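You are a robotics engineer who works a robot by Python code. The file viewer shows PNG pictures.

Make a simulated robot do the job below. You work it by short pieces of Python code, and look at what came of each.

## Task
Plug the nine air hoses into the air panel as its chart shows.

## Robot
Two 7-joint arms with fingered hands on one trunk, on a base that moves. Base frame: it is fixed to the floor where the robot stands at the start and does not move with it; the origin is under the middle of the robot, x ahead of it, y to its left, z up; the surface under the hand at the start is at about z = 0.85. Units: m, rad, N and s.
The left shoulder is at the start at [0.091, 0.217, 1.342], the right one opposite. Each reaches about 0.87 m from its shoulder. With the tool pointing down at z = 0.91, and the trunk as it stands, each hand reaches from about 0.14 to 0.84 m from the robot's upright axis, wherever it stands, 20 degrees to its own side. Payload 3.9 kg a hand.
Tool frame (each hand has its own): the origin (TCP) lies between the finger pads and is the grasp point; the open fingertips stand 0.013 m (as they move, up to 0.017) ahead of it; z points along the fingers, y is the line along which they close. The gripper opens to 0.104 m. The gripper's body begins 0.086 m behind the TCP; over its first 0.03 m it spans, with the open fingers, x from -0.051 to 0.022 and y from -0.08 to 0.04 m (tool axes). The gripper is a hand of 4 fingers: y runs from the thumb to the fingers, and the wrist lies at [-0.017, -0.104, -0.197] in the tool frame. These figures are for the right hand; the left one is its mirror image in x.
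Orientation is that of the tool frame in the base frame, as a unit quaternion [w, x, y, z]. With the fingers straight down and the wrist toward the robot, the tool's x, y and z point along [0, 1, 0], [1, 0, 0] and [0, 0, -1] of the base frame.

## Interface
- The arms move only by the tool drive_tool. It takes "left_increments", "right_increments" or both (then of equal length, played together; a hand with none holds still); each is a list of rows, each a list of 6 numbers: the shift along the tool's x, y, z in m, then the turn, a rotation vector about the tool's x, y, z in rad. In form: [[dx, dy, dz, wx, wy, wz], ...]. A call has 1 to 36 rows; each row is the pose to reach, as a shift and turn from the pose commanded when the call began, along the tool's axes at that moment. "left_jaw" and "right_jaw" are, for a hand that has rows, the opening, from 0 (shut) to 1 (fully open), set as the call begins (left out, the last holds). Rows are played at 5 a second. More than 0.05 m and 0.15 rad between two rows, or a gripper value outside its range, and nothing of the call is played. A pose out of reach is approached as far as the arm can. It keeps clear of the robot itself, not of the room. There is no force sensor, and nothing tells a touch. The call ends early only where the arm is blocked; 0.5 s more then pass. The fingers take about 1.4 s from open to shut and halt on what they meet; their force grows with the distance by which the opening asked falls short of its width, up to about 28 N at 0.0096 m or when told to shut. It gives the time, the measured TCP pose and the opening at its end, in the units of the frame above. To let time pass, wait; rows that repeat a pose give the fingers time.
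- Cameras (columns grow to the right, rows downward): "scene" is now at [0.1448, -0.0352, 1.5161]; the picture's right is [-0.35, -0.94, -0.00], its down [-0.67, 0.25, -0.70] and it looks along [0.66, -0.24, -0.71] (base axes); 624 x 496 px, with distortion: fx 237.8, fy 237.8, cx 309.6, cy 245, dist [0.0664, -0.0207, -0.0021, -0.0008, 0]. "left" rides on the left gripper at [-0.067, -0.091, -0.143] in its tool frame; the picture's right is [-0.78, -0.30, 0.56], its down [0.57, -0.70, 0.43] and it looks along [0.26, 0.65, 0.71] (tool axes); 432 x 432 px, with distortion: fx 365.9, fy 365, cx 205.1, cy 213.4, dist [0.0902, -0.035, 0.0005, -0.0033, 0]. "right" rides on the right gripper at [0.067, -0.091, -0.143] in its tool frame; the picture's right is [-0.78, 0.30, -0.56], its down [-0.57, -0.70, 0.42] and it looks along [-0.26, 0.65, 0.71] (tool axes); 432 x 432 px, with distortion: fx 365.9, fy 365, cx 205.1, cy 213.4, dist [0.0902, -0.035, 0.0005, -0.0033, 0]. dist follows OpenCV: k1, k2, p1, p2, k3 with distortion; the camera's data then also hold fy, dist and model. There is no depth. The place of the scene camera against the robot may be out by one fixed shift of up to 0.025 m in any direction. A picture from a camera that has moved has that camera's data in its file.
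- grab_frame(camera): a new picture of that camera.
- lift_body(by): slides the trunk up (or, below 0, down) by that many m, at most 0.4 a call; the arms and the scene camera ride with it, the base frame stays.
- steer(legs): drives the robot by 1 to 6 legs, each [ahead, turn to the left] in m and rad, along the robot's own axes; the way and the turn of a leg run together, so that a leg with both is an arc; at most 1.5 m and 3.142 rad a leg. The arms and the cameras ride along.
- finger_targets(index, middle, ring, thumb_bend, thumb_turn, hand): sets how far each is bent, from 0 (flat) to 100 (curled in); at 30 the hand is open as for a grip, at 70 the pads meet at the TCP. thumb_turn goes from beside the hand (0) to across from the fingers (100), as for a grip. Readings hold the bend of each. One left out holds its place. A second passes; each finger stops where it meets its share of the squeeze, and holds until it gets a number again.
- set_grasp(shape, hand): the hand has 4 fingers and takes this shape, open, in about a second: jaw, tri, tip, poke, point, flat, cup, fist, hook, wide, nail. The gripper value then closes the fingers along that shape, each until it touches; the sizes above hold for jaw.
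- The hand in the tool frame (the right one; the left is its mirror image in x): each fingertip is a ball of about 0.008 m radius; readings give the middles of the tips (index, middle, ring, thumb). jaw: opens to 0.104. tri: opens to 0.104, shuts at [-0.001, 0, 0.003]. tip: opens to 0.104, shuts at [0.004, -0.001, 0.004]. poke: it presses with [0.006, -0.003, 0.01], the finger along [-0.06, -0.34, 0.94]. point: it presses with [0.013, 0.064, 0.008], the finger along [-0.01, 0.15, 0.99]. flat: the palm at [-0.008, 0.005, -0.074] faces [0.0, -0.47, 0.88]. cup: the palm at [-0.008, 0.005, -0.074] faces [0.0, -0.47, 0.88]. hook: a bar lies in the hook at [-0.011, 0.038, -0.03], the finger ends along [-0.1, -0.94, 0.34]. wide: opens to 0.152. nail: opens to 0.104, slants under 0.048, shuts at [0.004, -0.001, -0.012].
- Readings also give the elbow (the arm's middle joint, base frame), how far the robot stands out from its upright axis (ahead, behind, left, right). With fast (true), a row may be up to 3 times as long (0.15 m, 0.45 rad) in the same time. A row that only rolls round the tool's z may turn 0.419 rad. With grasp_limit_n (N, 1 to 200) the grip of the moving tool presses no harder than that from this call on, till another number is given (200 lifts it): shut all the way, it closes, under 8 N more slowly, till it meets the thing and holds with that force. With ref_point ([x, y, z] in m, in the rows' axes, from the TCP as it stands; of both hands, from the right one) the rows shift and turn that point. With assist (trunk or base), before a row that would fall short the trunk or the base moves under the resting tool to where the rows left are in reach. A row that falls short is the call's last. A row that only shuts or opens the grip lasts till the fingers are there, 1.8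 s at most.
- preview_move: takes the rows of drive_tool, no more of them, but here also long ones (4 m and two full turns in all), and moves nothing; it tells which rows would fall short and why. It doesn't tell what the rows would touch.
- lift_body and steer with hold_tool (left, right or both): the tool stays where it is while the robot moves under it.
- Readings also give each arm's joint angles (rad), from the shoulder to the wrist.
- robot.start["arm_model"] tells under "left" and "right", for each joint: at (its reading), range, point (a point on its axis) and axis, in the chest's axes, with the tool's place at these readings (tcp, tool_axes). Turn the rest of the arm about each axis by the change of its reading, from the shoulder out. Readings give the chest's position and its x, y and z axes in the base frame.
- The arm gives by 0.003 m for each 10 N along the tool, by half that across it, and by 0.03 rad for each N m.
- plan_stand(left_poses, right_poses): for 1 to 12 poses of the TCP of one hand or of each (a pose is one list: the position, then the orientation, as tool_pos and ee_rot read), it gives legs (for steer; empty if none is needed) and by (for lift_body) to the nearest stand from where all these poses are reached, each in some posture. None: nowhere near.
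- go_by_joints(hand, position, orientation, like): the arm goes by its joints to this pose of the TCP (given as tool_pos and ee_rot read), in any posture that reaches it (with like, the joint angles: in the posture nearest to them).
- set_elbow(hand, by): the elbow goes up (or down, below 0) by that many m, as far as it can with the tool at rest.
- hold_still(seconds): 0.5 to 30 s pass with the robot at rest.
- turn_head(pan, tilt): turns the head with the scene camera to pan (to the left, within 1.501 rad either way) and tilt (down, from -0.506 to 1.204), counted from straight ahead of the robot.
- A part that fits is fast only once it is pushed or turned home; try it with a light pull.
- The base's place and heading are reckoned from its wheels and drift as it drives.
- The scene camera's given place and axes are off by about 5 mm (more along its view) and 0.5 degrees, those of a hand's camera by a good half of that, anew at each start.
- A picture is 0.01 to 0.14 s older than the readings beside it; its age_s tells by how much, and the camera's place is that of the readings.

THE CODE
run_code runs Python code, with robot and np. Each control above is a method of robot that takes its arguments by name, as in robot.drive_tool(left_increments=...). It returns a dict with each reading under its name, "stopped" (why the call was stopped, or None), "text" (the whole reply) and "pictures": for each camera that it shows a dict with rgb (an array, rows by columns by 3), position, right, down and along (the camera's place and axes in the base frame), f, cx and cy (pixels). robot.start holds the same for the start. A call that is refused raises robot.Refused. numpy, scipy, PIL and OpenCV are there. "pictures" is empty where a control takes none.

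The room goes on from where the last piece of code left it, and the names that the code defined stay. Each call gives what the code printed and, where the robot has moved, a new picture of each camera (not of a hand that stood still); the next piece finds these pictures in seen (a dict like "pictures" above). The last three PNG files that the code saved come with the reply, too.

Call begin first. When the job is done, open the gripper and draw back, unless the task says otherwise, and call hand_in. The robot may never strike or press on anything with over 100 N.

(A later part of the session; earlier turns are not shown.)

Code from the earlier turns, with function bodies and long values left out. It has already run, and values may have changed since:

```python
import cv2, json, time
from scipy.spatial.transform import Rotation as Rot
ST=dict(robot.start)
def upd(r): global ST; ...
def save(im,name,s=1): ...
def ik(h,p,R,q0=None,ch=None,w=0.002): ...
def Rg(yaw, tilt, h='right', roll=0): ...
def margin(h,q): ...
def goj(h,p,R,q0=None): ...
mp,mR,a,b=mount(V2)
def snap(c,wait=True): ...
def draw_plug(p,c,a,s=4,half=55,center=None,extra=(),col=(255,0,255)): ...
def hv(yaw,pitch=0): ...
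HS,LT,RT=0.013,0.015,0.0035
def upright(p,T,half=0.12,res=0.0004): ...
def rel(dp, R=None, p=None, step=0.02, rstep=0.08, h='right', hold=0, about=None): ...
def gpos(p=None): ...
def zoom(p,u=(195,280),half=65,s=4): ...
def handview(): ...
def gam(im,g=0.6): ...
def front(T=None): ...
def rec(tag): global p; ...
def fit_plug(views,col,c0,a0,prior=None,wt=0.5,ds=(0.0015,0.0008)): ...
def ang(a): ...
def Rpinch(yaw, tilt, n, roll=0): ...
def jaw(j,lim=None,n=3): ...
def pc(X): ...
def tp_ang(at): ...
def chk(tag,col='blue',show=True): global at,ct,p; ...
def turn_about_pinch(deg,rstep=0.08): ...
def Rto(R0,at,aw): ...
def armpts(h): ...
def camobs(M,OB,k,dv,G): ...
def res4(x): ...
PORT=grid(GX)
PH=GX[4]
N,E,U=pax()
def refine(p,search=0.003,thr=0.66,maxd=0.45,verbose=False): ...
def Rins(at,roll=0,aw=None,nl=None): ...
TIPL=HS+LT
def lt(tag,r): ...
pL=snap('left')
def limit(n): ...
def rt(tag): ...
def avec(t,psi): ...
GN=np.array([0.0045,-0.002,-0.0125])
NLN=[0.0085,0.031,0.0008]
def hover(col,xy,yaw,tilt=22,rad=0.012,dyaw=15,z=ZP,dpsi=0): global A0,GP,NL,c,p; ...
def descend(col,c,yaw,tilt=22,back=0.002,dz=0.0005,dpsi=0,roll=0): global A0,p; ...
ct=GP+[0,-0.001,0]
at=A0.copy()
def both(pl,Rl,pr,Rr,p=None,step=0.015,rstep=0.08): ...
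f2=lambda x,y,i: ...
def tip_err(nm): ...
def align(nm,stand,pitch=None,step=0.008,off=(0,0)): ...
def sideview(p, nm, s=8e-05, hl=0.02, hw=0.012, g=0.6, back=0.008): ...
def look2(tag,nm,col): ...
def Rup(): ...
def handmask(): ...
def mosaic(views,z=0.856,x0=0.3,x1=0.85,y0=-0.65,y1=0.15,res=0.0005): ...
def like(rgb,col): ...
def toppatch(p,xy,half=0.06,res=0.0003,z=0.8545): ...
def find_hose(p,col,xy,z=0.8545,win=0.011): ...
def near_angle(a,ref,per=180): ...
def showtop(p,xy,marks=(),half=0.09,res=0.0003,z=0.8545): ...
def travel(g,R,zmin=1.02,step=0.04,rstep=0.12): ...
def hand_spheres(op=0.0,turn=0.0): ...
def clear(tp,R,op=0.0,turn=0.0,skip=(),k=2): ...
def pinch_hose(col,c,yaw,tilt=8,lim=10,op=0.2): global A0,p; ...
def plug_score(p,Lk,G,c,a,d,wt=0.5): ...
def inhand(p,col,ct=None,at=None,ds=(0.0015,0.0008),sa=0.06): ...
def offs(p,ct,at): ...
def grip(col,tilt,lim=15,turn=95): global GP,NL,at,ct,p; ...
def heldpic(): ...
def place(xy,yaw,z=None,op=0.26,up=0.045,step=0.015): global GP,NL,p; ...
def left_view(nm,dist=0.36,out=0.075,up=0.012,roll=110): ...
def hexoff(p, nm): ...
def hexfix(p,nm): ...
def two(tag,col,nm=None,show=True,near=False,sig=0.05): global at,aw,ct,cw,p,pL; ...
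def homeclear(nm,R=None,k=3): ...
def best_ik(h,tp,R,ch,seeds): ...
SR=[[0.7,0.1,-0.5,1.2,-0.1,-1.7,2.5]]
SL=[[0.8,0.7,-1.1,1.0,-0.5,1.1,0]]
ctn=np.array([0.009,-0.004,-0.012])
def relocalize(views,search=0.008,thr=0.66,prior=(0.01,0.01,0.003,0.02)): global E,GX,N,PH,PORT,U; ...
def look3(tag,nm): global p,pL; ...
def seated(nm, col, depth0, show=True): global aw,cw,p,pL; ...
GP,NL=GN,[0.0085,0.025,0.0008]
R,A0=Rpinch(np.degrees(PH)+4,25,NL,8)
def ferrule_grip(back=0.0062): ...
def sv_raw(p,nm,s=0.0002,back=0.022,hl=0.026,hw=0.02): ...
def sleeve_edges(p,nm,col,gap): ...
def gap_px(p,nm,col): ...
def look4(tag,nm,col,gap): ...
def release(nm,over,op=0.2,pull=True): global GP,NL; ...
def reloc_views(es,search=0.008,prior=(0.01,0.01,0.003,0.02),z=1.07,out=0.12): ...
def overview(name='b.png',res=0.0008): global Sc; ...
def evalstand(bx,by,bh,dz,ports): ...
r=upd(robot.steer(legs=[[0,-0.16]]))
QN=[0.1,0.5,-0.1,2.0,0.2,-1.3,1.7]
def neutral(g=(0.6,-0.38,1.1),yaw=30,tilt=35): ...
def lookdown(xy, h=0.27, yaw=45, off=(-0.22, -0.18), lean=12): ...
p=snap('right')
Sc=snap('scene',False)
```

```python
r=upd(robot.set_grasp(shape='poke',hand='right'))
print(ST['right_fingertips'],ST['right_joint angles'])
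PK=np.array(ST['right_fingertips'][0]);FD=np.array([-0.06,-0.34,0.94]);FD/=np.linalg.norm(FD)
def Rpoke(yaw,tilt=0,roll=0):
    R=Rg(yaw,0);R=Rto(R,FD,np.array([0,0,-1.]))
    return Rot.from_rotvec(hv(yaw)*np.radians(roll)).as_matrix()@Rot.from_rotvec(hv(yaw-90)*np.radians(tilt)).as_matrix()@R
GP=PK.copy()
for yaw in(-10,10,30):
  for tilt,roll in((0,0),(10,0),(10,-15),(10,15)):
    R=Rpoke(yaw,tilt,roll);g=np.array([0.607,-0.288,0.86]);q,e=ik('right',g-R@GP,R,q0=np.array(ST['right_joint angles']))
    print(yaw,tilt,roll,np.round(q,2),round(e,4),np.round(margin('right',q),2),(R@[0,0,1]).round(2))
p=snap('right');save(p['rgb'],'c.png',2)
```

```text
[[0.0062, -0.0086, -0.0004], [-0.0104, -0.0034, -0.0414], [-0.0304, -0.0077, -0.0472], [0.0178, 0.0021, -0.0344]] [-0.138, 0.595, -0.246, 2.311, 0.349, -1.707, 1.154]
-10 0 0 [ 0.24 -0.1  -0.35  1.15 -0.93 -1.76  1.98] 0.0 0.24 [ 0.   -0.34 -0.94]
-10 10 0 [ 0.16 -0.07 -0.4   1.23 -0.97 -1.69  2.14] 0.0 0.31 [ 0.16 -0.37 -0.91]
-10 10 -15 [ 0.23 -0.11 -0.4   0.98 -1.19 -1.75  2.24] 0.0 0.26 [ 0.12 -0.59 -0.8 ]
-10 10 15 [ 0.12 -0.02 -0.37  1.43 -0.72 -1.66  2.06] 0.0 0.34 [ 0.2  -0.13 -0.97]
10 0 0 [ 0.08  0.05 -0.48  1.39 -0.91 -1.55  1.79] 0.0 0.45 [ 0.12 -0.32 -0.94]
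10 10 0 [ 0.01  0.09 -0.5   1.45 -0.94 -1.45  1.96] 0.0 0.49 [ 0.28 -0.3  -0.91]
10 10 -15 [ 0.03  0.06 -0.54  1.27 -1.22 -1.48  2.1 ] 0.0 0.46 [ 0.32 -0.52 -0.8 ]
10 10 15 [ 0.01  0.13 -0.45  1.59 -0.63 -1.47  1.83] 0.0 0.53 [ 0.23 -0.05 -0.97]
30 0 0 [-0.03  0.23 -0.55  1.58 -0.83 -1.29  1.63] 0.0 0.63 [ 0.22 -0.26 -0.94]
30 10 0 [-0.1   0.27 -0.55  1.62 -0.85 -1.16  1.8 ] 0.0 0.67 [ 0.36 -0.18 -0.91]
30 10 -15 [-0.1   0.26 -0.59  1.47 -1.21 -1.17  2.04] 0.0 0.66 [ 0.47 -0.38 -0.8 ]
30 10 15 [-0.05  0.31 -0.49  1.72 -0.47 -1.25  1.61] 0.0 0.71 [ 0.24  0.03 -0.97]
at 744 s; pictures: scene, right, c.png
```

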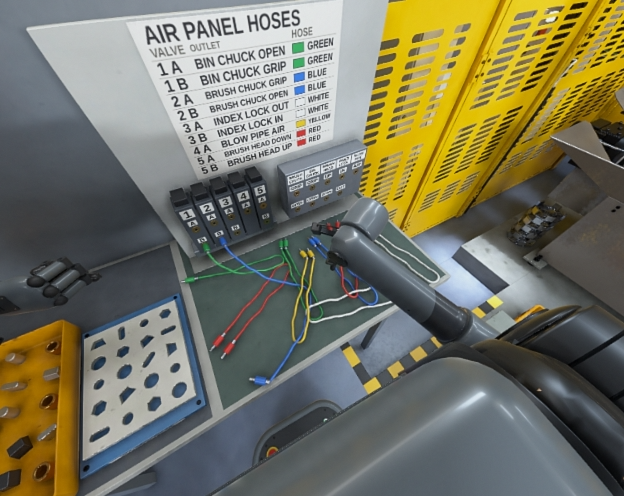

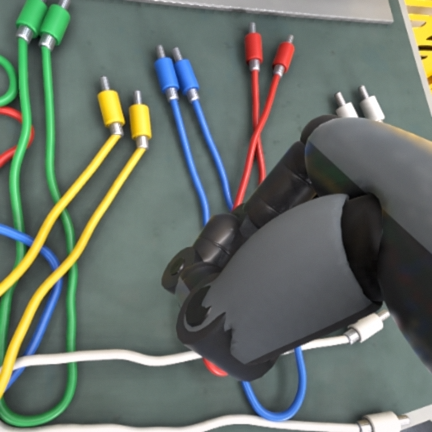

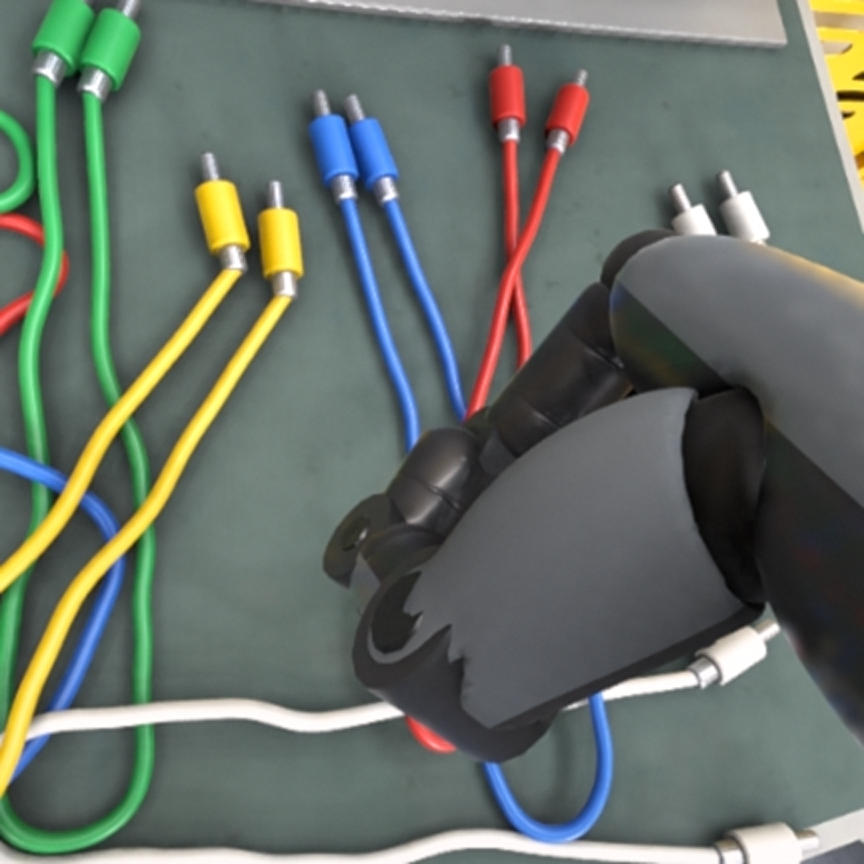

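```python
def sweep(a,path,yaw=20,tilt=0,roll=0,z=0.8595,step=0.008,up=0.06):
    global p,GP
    GP=PK.copy();R=Rpoke(yaw,tilt,roll)
    travel([a[0],a[1],0.90],R,zmin=min(gpos()[2],0.98))
    p=snap('right');im0=p['rgb']
    rel(np.array([a[0],a[1],z])-gpos(p),None,p,step=0.012)
    p=snap('right');print('down',gpos(p),p['tips'][0]);im1=p['rgb'];o=np.array(a,float)
    for b in path:
        rel(np.r_[np.array(b)-o,0],step=step);o=np.array(b,float)
    p=snap('right');print('end',gpos(p),p['tips'][0]);im2=p['rgb']
    rel([0,0,up],step=0.02)
    return np.hstack([im0,im1,im2])
im=sweep((0.604,-0.284),[(0.545,-0.305)])
save(im,'a.png')
rel([-0.04,0,0.06]);p=snap('right');save(showtop(p,(0.6,-0.3),half=0.12,res=0.0003),'b.png')
```

```text
down [ 0.6041 -0.2844  0.8585] [ 0.006  -0.012  -0.0025]
end [ 0.5449 -0.3062  0.8588] [ 0.006  -0.012  -0.0025]
at 756 s; pictures: scene, right, a.png, b.png
```

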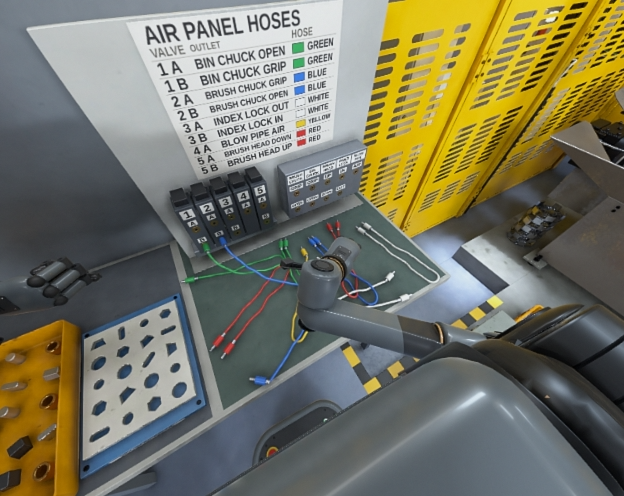

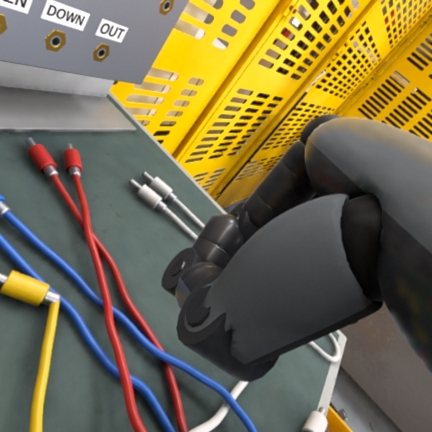

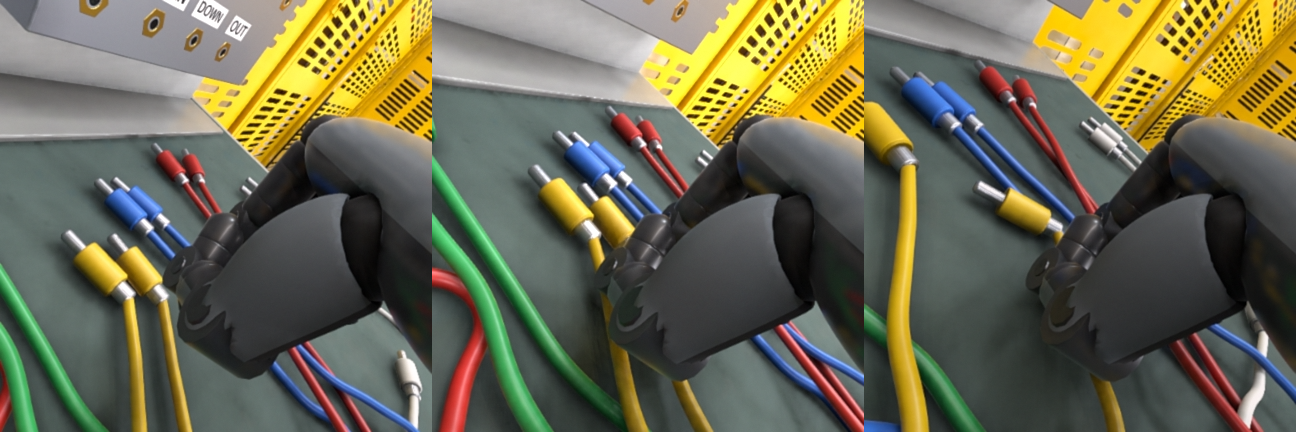

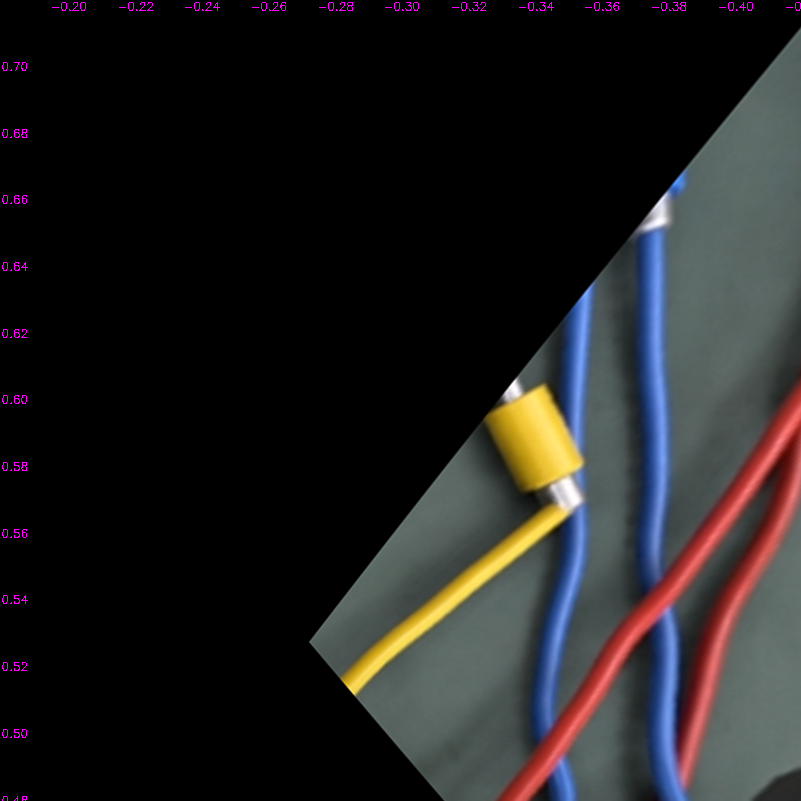

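```python
def nail(j=0.26):
    global GP,NL
    upd(robot.set_grasp(shape='nail',hand='right'));GP,NL=GN,NLN;jaw(j,200,n=2)
nail()
c,yaw,sc_=hover('yellow',(0.652,-0.297),-3,21)
save(np.hstack([p['rgb'],cv2.resize(draw_plug(p,c,hv(yaw)),(432,432))]),'a.png',1.5)
save(showtop(p,(0.63,-0.31),half=0.09,res=0.0003),'b.png')
```

```text
hover [ 0.6543 -0.3015  0.859 ] -11.2 0.84 [0.176, 0.222, -0.52, 1.602, -0.377, -1.737, 2.293]
at 764 s; pictures: scene, right, a.png, b.png
```

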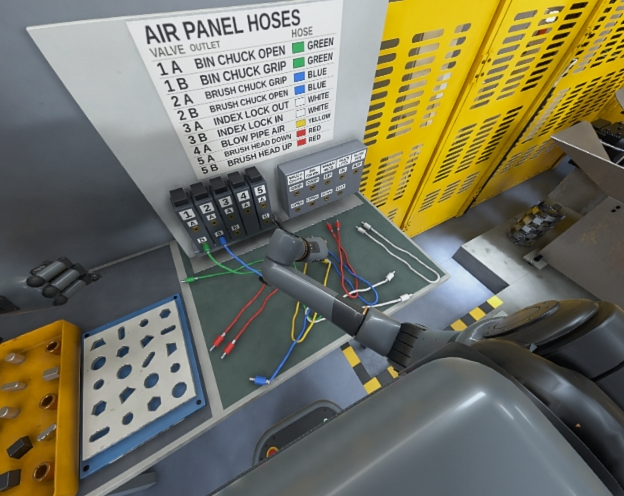

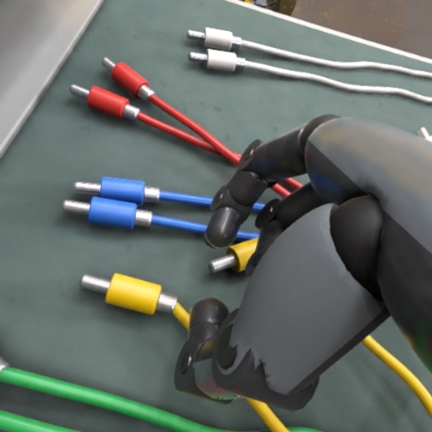

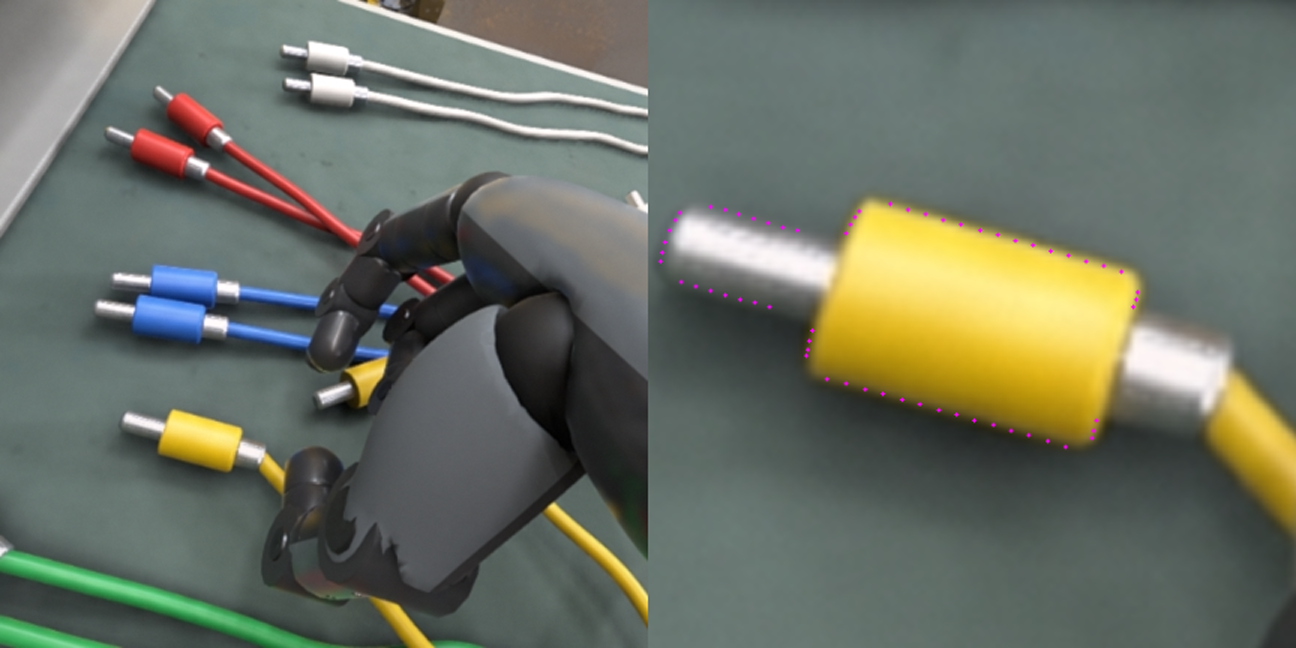

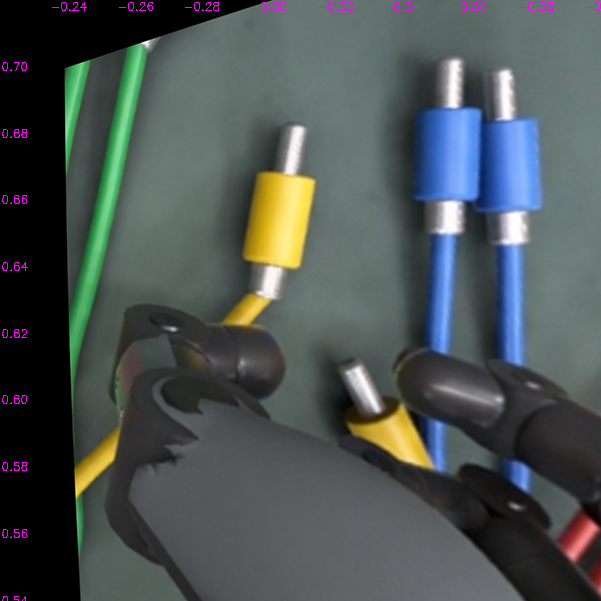

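```python
c=descend('yellow',c,yaw,19,back=0.003)
im1=zoom(p,(195,275),75,3)
grip('yellow',19,lim=22,turn=96)
save(np.hstack([im1,zoom(p,(195,275),75,3),cv2.resize(heldpic(),(450,450))]),'a.png')
print(p['tips'])
```

```text
down 0.82 [-0.0019 -0.0004  0.0011] [0.333, 0.122, -0.487, 1.253, -0.358, -1.695, 2.447]
held 0.77 [13.9 -2.2 -9.8] [8.4 9.6] ahead 3.0 up -1.8 gap 27.9 0.0124
[[ 0.0083  0.0102 -0.0112]
 [-0.0108 -0.0025 -0.0578]
 [-0.0297 -0.0041 -0.0639]
 [ 0.0144 -0.017  -0.0129]]
at 772 s; pictures: scene, right, a.png
```

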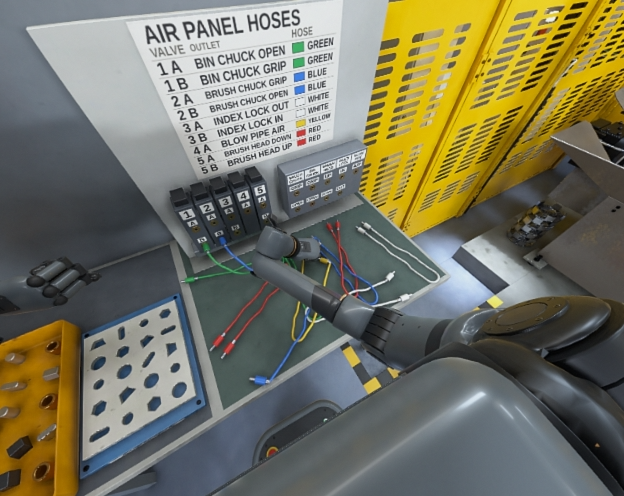

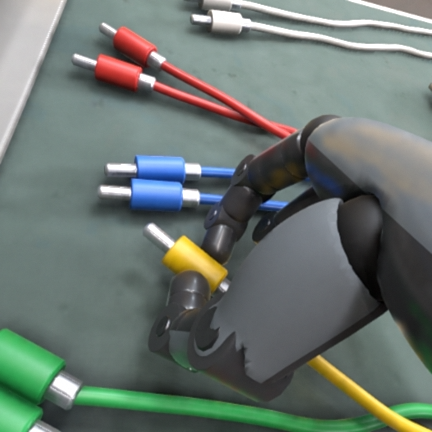

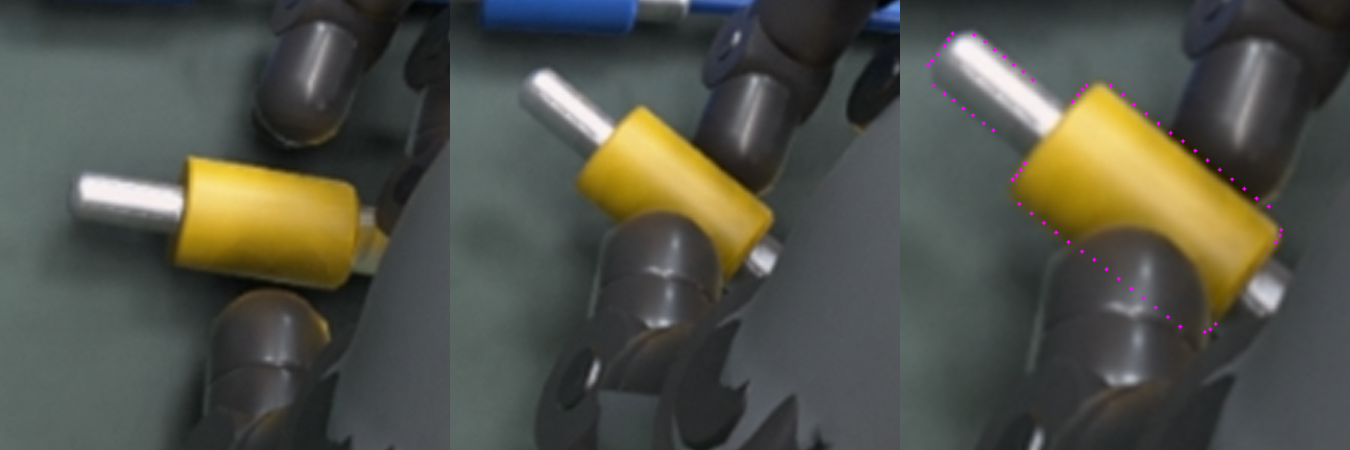

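```python
nm='4A';col='yellow';ims=[];vs=[]
R=Rins(at,12,hv(np.degrees(PH),0))
tp=PORT[nm]-N*(TIPL+0.05)-R@ct
q,e=ik('right',tp,R,q0=np.array(ST['right_joint angles']));print(q.round(2),e,margin('right',q))
print(clear(PORT[nm]-N*HS-R@ct,R,0,0.008,k=3))
rel([-0.02,0,0.05],step=0.015)
pl,Rl=left_view(nm,out=0.1)
both(pl,Rl,tp-N*0.02,R)
rel(N*0.02)
two('standoff',col,nm,sig=0)
print(homeclear(nm),ST['right_joint angles'])
save(np.hstack(ims),'a.png',1.5)
```

```text
[ 0.5  -0.07 -0.4   1.52 -0.36 -1.94  1.8 ] 2.1076738066518942e-05 0.06318269219848016
[(4.0, 'ixPIP', 'valves'), (5.9, 'ixDIP', 'valves'), (6.6, 'ixMCP', 'valves')]
standoff 778.4 2 1 tip [-52.3   3.1   4.5] dir [-7.   6.8] sc 0.99 [ 0.5 15.3] ahead 2.7 up -1.9 gap 27.2
[(3.2, 'ixPIP', 'valves'), (5.2, 'ixDIP', 'valves'), (6.1, 'ixMCP', 'valves')] [0.524, 0.045, -0.494, 1.559, -0.215, -1.976, 1.895]
at 778 s; pictures: scene, right, left, a.png
```

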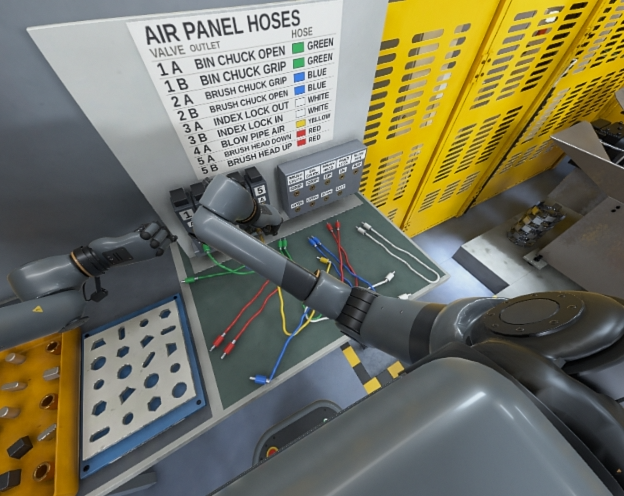

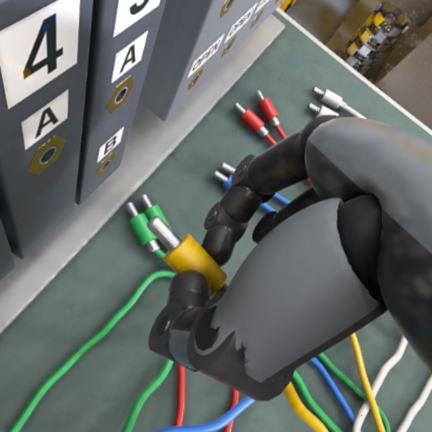

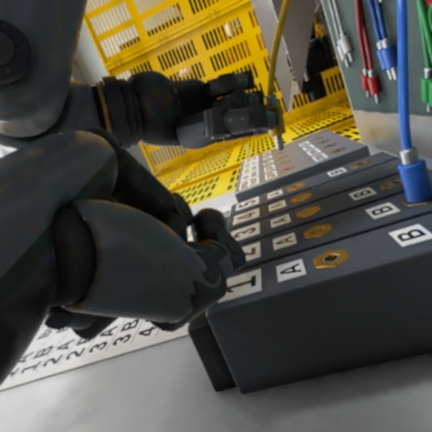

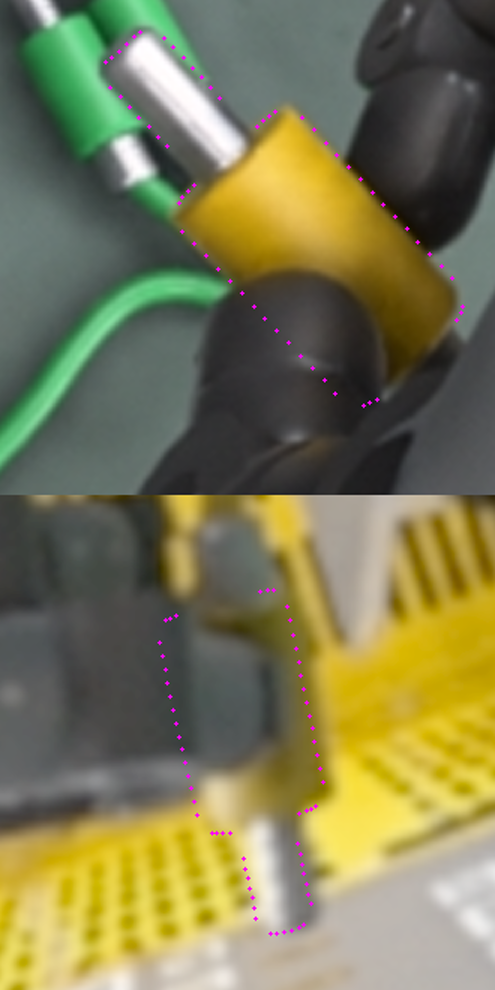

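```python
ims=[]
align(nm,0.012,4,0.012)
two('near',col,nm,near=True)
print(ST['right_joint angles'],clear(p['tp'],p['tR'],0,0.008))
save(np.hstack(ims),'a.png',1.3)
save(np.vstack([sideview(p,nm,back=0.012),sideview(pL,nm,back=0.012)]),'b.png',1.3)
```

```text
near 780.3 1.0 None tip [-13.5   0.5  -0.4] dir [-1.1  5. ] sc 1.21 [-0.8 16.1] ahead 2.4 up -2.2 gap 27.2
[0.648, 0.061, -0.463, 1.386, -0.124, -1.888, 1.78] [(23.9, 'ixPIP', 'valves'), (25.6, 'ixMCP', 'valves')]
at 780 s; pictures: scene, right, a.png, b.png
```

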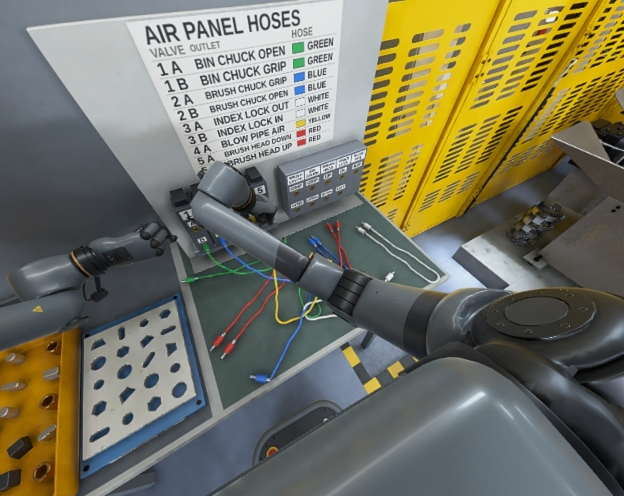

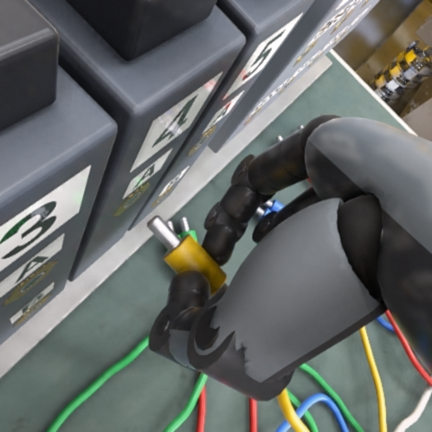

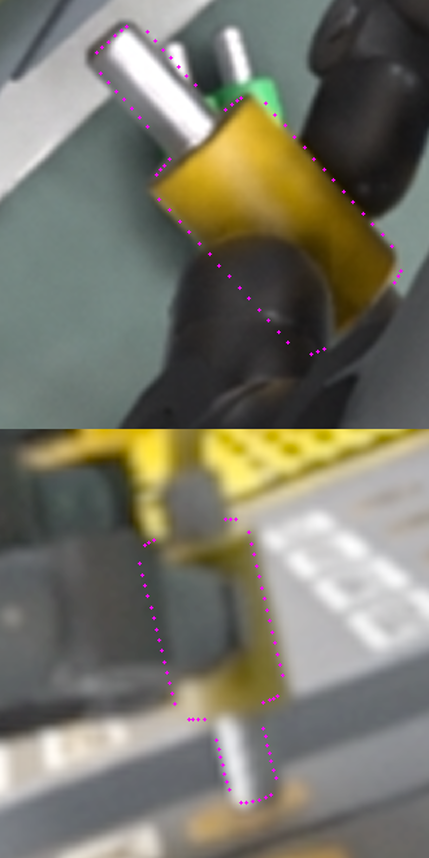

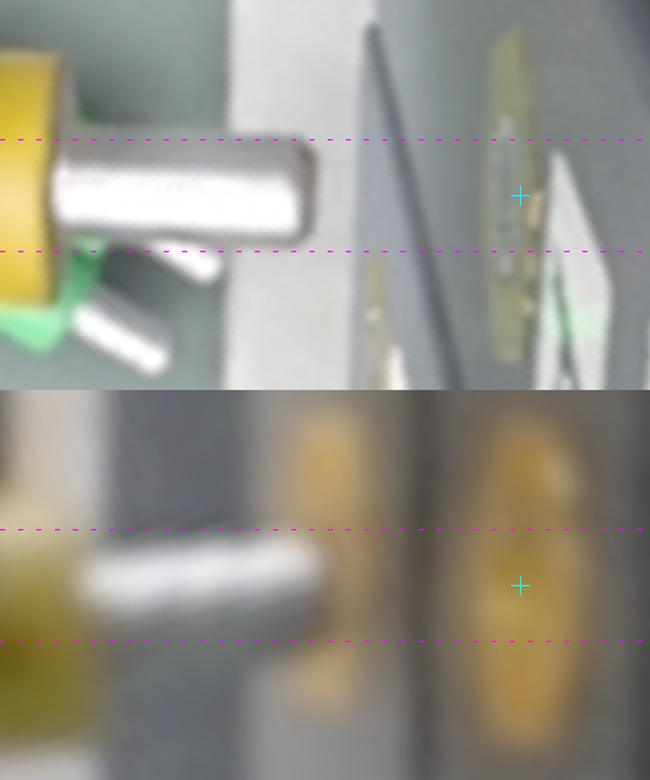

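```python
ims=[];vs=[]
align(nm,0.003,None,0.005)
two('mouth',col,nm,near=True,show=False)
vs.append(np.hstack([sideview(p,nm,0.00014,hl=0.03,hw=0.016,g=0.8,back=0.02),sideview(pL,nm,0.00014,hl=0.03,hw=0.016,back=0.02)]))
e=tip_err(nm)
if np.hypot(e[1],e[2])<0.0016:
    rel(-e[1]*E-e[2]*U+N*(-e[0]+0.003),None,p,step=0.003);look3('in3',nm)
    rel(N*0.005+U*0.0005,None,p,step=0.003);look3('in8',nm)
print(clear(p['tp'],p['tR'],0,0.008))
save(np.vstack(vs),'a.png',1.3)
```

```text
mouth 781.9 None None tip [-1.6  0.2  0.4] dir [-1.1  5.8] sc 1.2 [-1.7 15.9] ahead 1.9 up -2.7 gap 27.2
in3 pinch [-31.7  -0.7  -1.1] [ 0.0074  0.0093 -0.012   0.0144 -0.017  -0.0129] cam [-0.0089  0.0807  1.1656]
in8 pinch [-29.9   0.   -0.4] [ 0.0074  0.0093 -0.012   0.0136 -0.0163 -0.0129] cam [-0.0072  0.0811  1.1662]
[(6.4, 'ixPIP', 'valves'), (8.2, 'ixMCP', 'valves')]
at 785 s; pictures: scene, right, a.png
```

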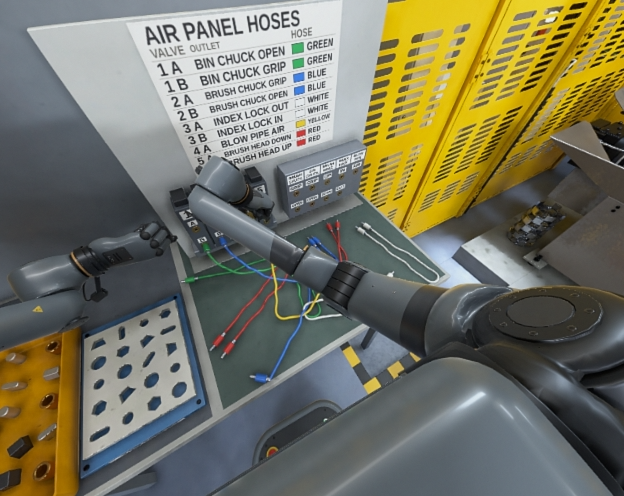

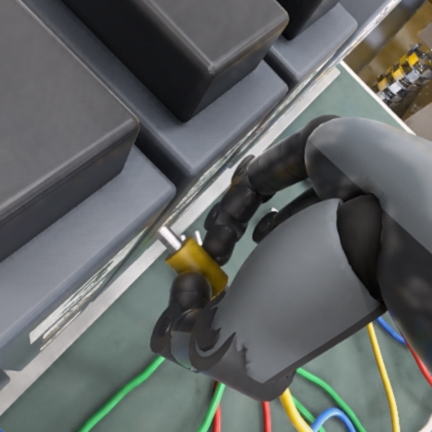

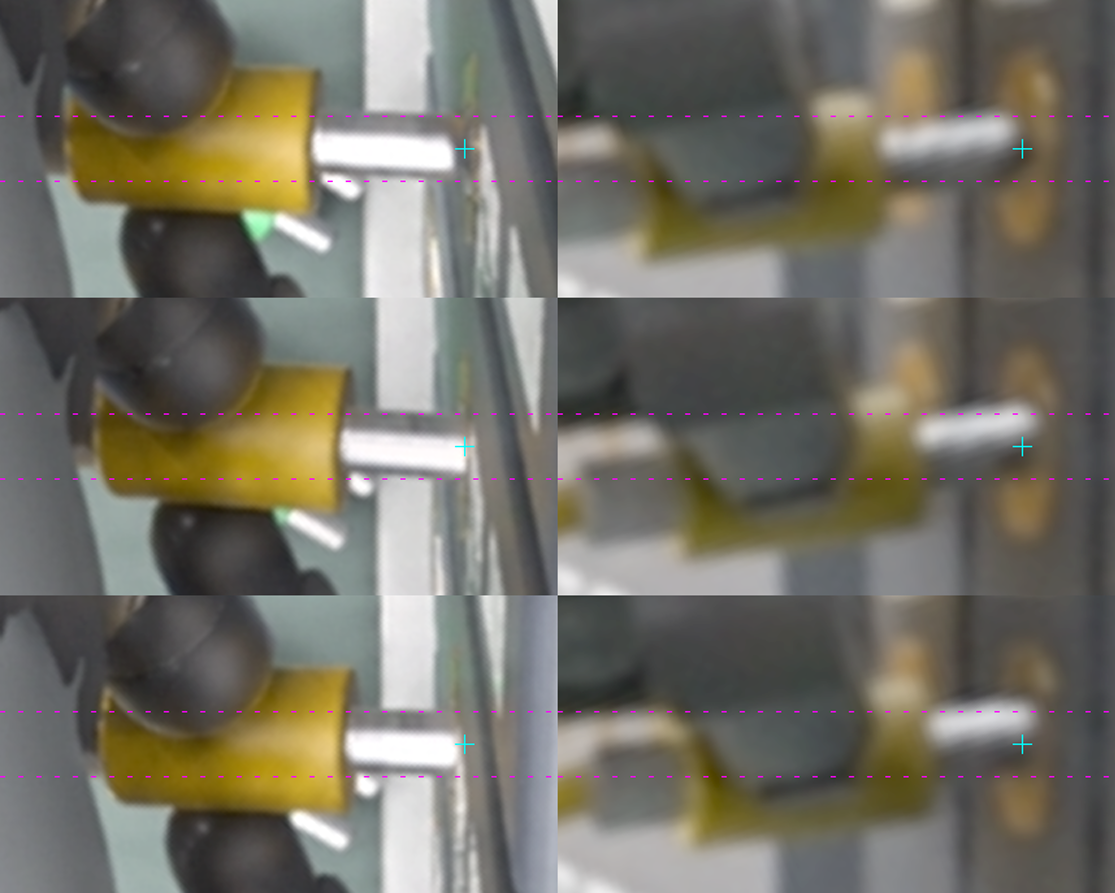

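```python
vs=[]
rel(U*0.002+N*0.001,None,p,step=0.002);look3('lev',nm)
rel(N*0.002,None,p,step=0.002);look3('push',nm)
save(np.vstack(vs),'a.png',1.3)
save(gam(upright(pL,PORT[nm]-N*0.02+U*0.04,0.09,0.0003)),'b.png')
```

```text
lev pinch [-26.6   0.    1.7] [ 0.0074  0.0093 -0.012   0.0136 -0.0163 -0.0129] cam [-0.0038  0.0813  1.1683]
push pinch [-25.9  -0.2   1.3] [ 0.0074  0.0093 -0.012   0.0136 -0.0163 -0.0129] cam [-0.0031  0.0812  1.168 ]
at 787 s; pictures: scene, right, a.png, b.png
```

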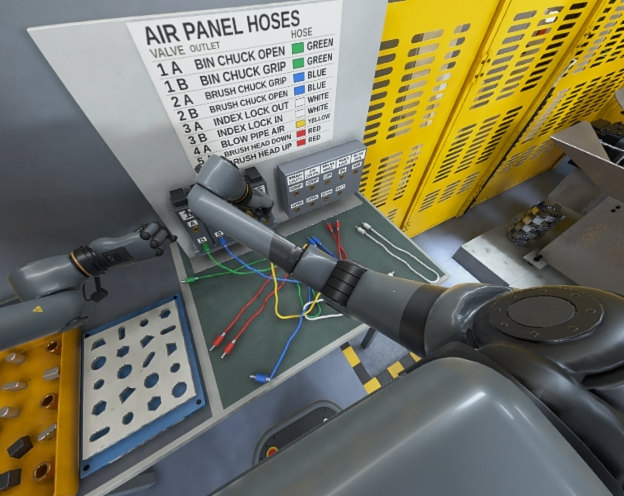

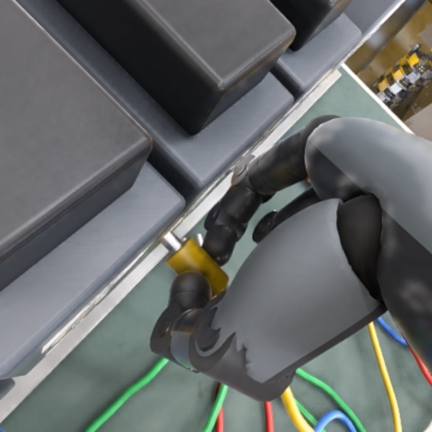

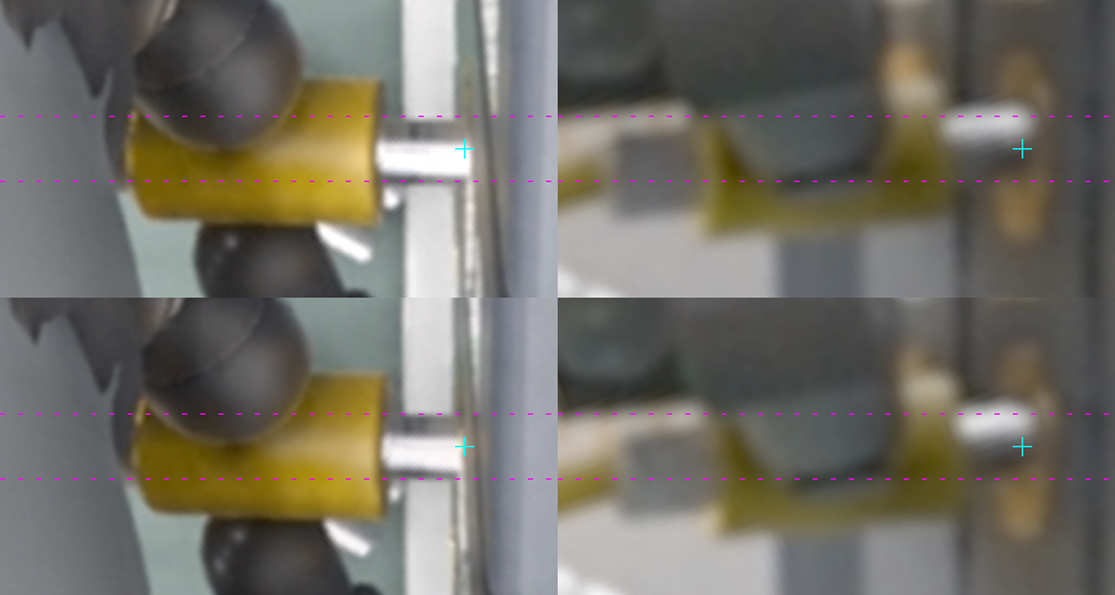

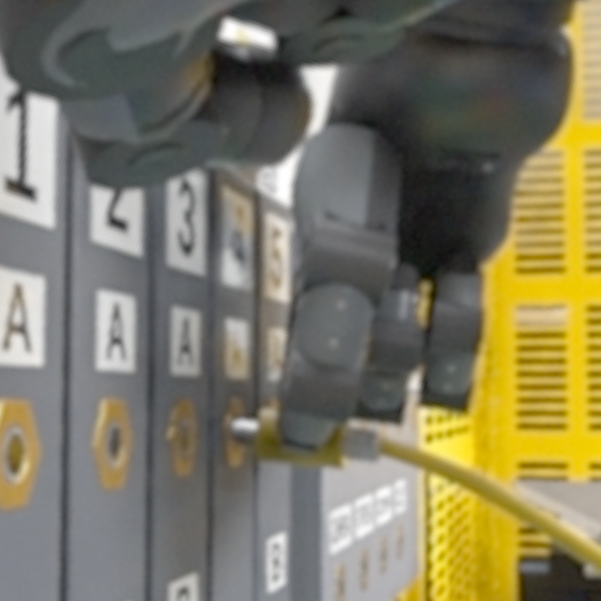

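```python
def stage2(nm,col,gap,roll,over=0.003,dyaw=4,tilt=25,op=0.2):
    global GP,NL,A0,p
    rel(-N*over,None,p,step=0.003)
    jaw(op,200)
    GP,NL=GN,[0.0085,0.025,0.0008]
    R,A0=Rpinch(np.degrees(PH)+dyaw,tilt,NL,roll)
    print('clear home',clear(PORT[nm]-N*0.033-R@GP,R,0,0,k=3))
    rel(PORT[nm]-N*(gap+0.033)+U*0.001-gpos(),R,about=GP,step=0.006)
    g,sc_=seated(nm,col,0.015-gap)
    return g,sc_
ims=[];vs=[]
g,sc_=stage2(nm,col,0.0075,10)
look3('open',nm)
save(np.vstack(vs),'a.png',1.3);save(np.hstack(ims),'b.png')
```

```text
clear home [(20.7, 'thIP', 'valves'), (24.7, 'thumb', 'valves'), (25.2, 'index', 'valves')]
seated gap 7.3 dir [-0.4  4.1] sc 1.28 0 1
open pinch [-39.5   0.2   1. ] [ 0.0089  0.0166 -0.0108  0.0011 -0.0187 -0.0135] cam [-0.0182  0.1071  1.1797]
at 793 s; pictures: scene, right, a.png, b.png
```

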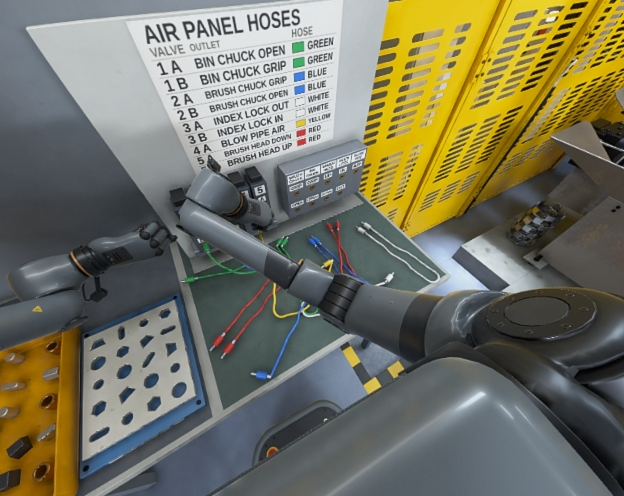

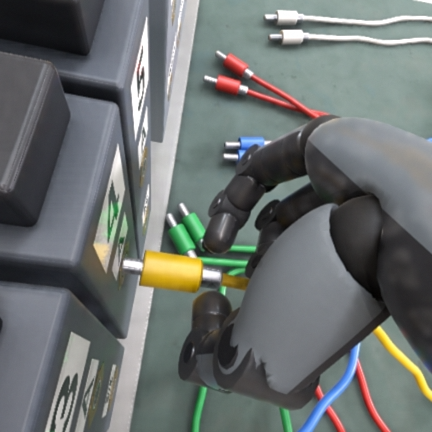

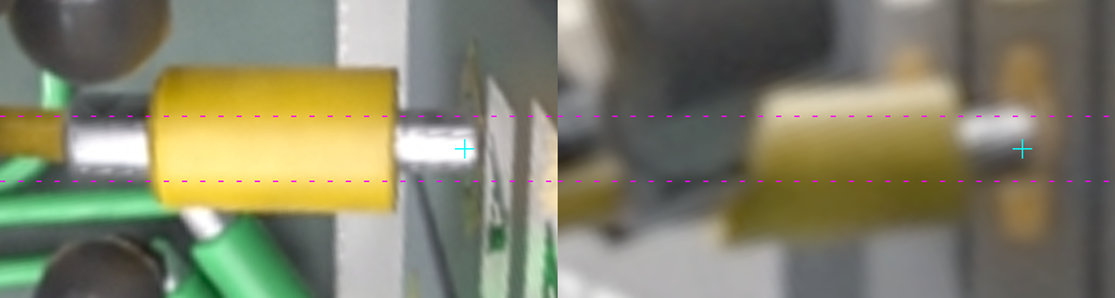

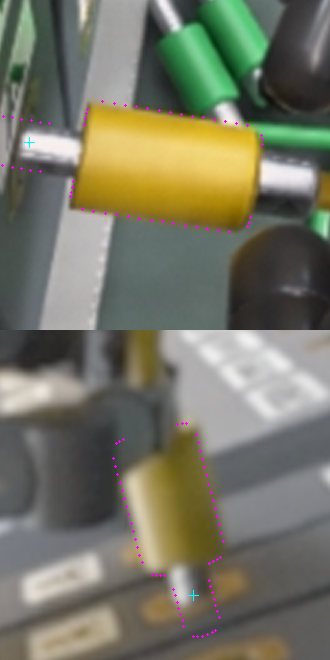

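```python
def pN(): return float((gpos(p)-PORT[nm])@N)
def pushhome(nm,col,gap,lift=0.0015,maxover=0.0085):
    global CMD,p
    look3('grip',nm);n0=pN();CMD=n0;d=gpos(p)-PORT[nm]
    tgt=n0+gap+0.0008
    rel(U*(lift-d[2])+N*0.003,None,p,step=0.002);CMD+=0.003
    look3('lev',nm)
    for i in range(7):
        n=pN();over=CMD-n
        st=min(0.004,maxover-over)
        if st<0.001: break
        rel(N*st,None,p,step=0.002);CMD+=st
        look3('push',nm);print('     over %.1f left %.1f'%((CMD-pN())*1e3,(tgt-pN())*1e3),'gap',gap_px(p,nm,col))
    return CMD-pN()
vs=[]
ferrule_grip()
over=pushhome(nm,col,g)
save(np.vstack([vs[0],vs[1]]+vs[-2:]),'a.png',1.1)
```

```text
grip pinch [-39.9   0.6  -3.4] [ 0.0084  0.0081 -0.0106 -0.0001 -0.0099 -0.0154] cam [-0.0178  0.108   1.1753]
lev pinch [-38.1   1.    1.6] [ 0.0084  0.0081 -0.0106 -0.0008 -0.0098 -0.0153] cam [-0.0158  0.1085  1.1803]
push pinch [-36.3   1.7   1.7] [ 0.0084  0.0081 -0.0106 -0.0019 -0.0089 -0.0149] cam [-0.014   0.1089  1.1804]
     over 3.4 left 4.5 gap 6.4
push pinch [-35.8   1.    1.2] [ 0.0084  0.0081 -0.0106 -0.0023 -0.0093 -0.0144] cam [-0.0135  0.1084  1.1799]
     over 7.0 left 4.1 gap 6.6
push pinch [-35.7   0.6   0.7] [ 0.0084  0.0081 -0.0106 -0.0022 -0.0088 -0.0159] cam [-0.0129  0.1081  1.1793]
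     over 8.3 left 3.9 gap 6.8
at 802 s; pictures: scene, right, left, a.png
```

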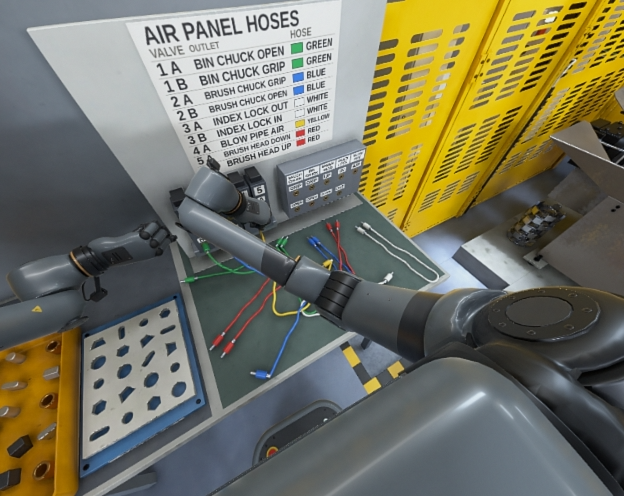

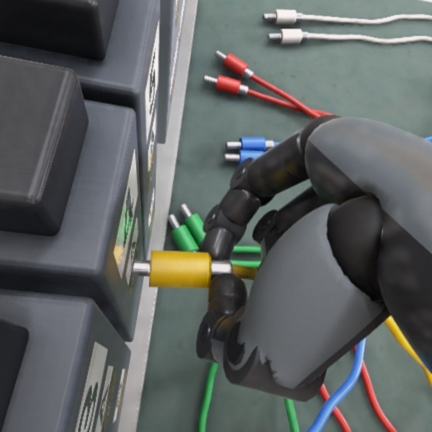

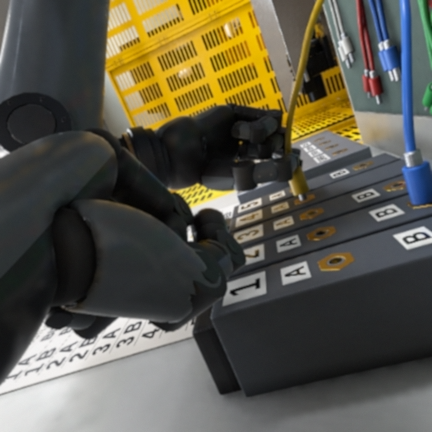

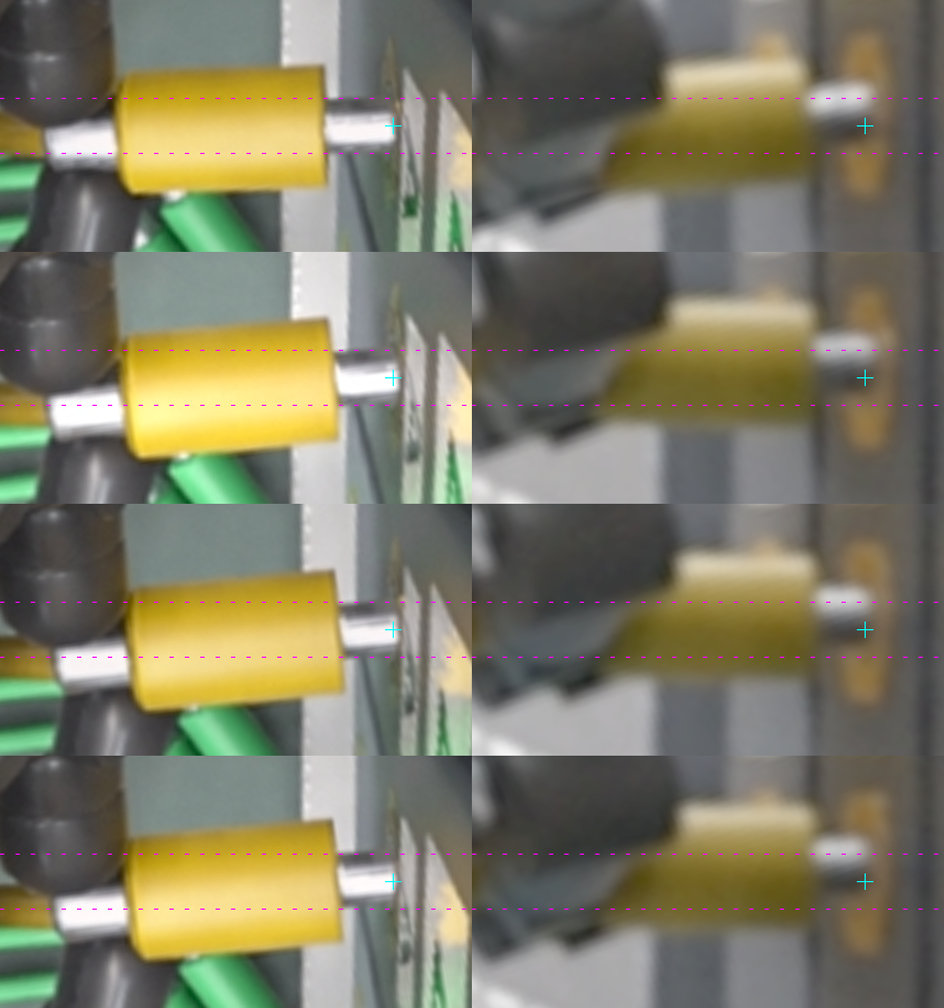

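```python
print(sleeve_edges(pL,nm,col,0.0066),sleeve_edges(p,nm,col,0.0066))
vs=[]
rel(-N*0.003-E*0.003-U*0.0005,None,p,step=0.002);CMD-=0.003
look4('sq',nm,col,0.005);print('over',CMD-pN())
save(np.vstack(vs),'a.png',1.1)
```

```text
[(0.038, 10.0, -1.8), (0.079, 0.6, 2.2)] [(0.152, 5.2, -1.0), (0.143, 5.2, -1.4)]
sq pinch [-35.6   0.3   0.4] [ 0.0084  0.0081 -0.0106 -0.0022 -0.0088 -0.0159] cam [-0.013   0.1078  1.1791]
     gap 6.6 left [(0.037, 7.2, -2.0), (0.078, 0.6, 1.8)] right [(0.155, 3.2, -1.4), (0.143, 3.4, -1.6)]
over 0.005271494687968743
at 803 s; pictures: scene, a.png
```

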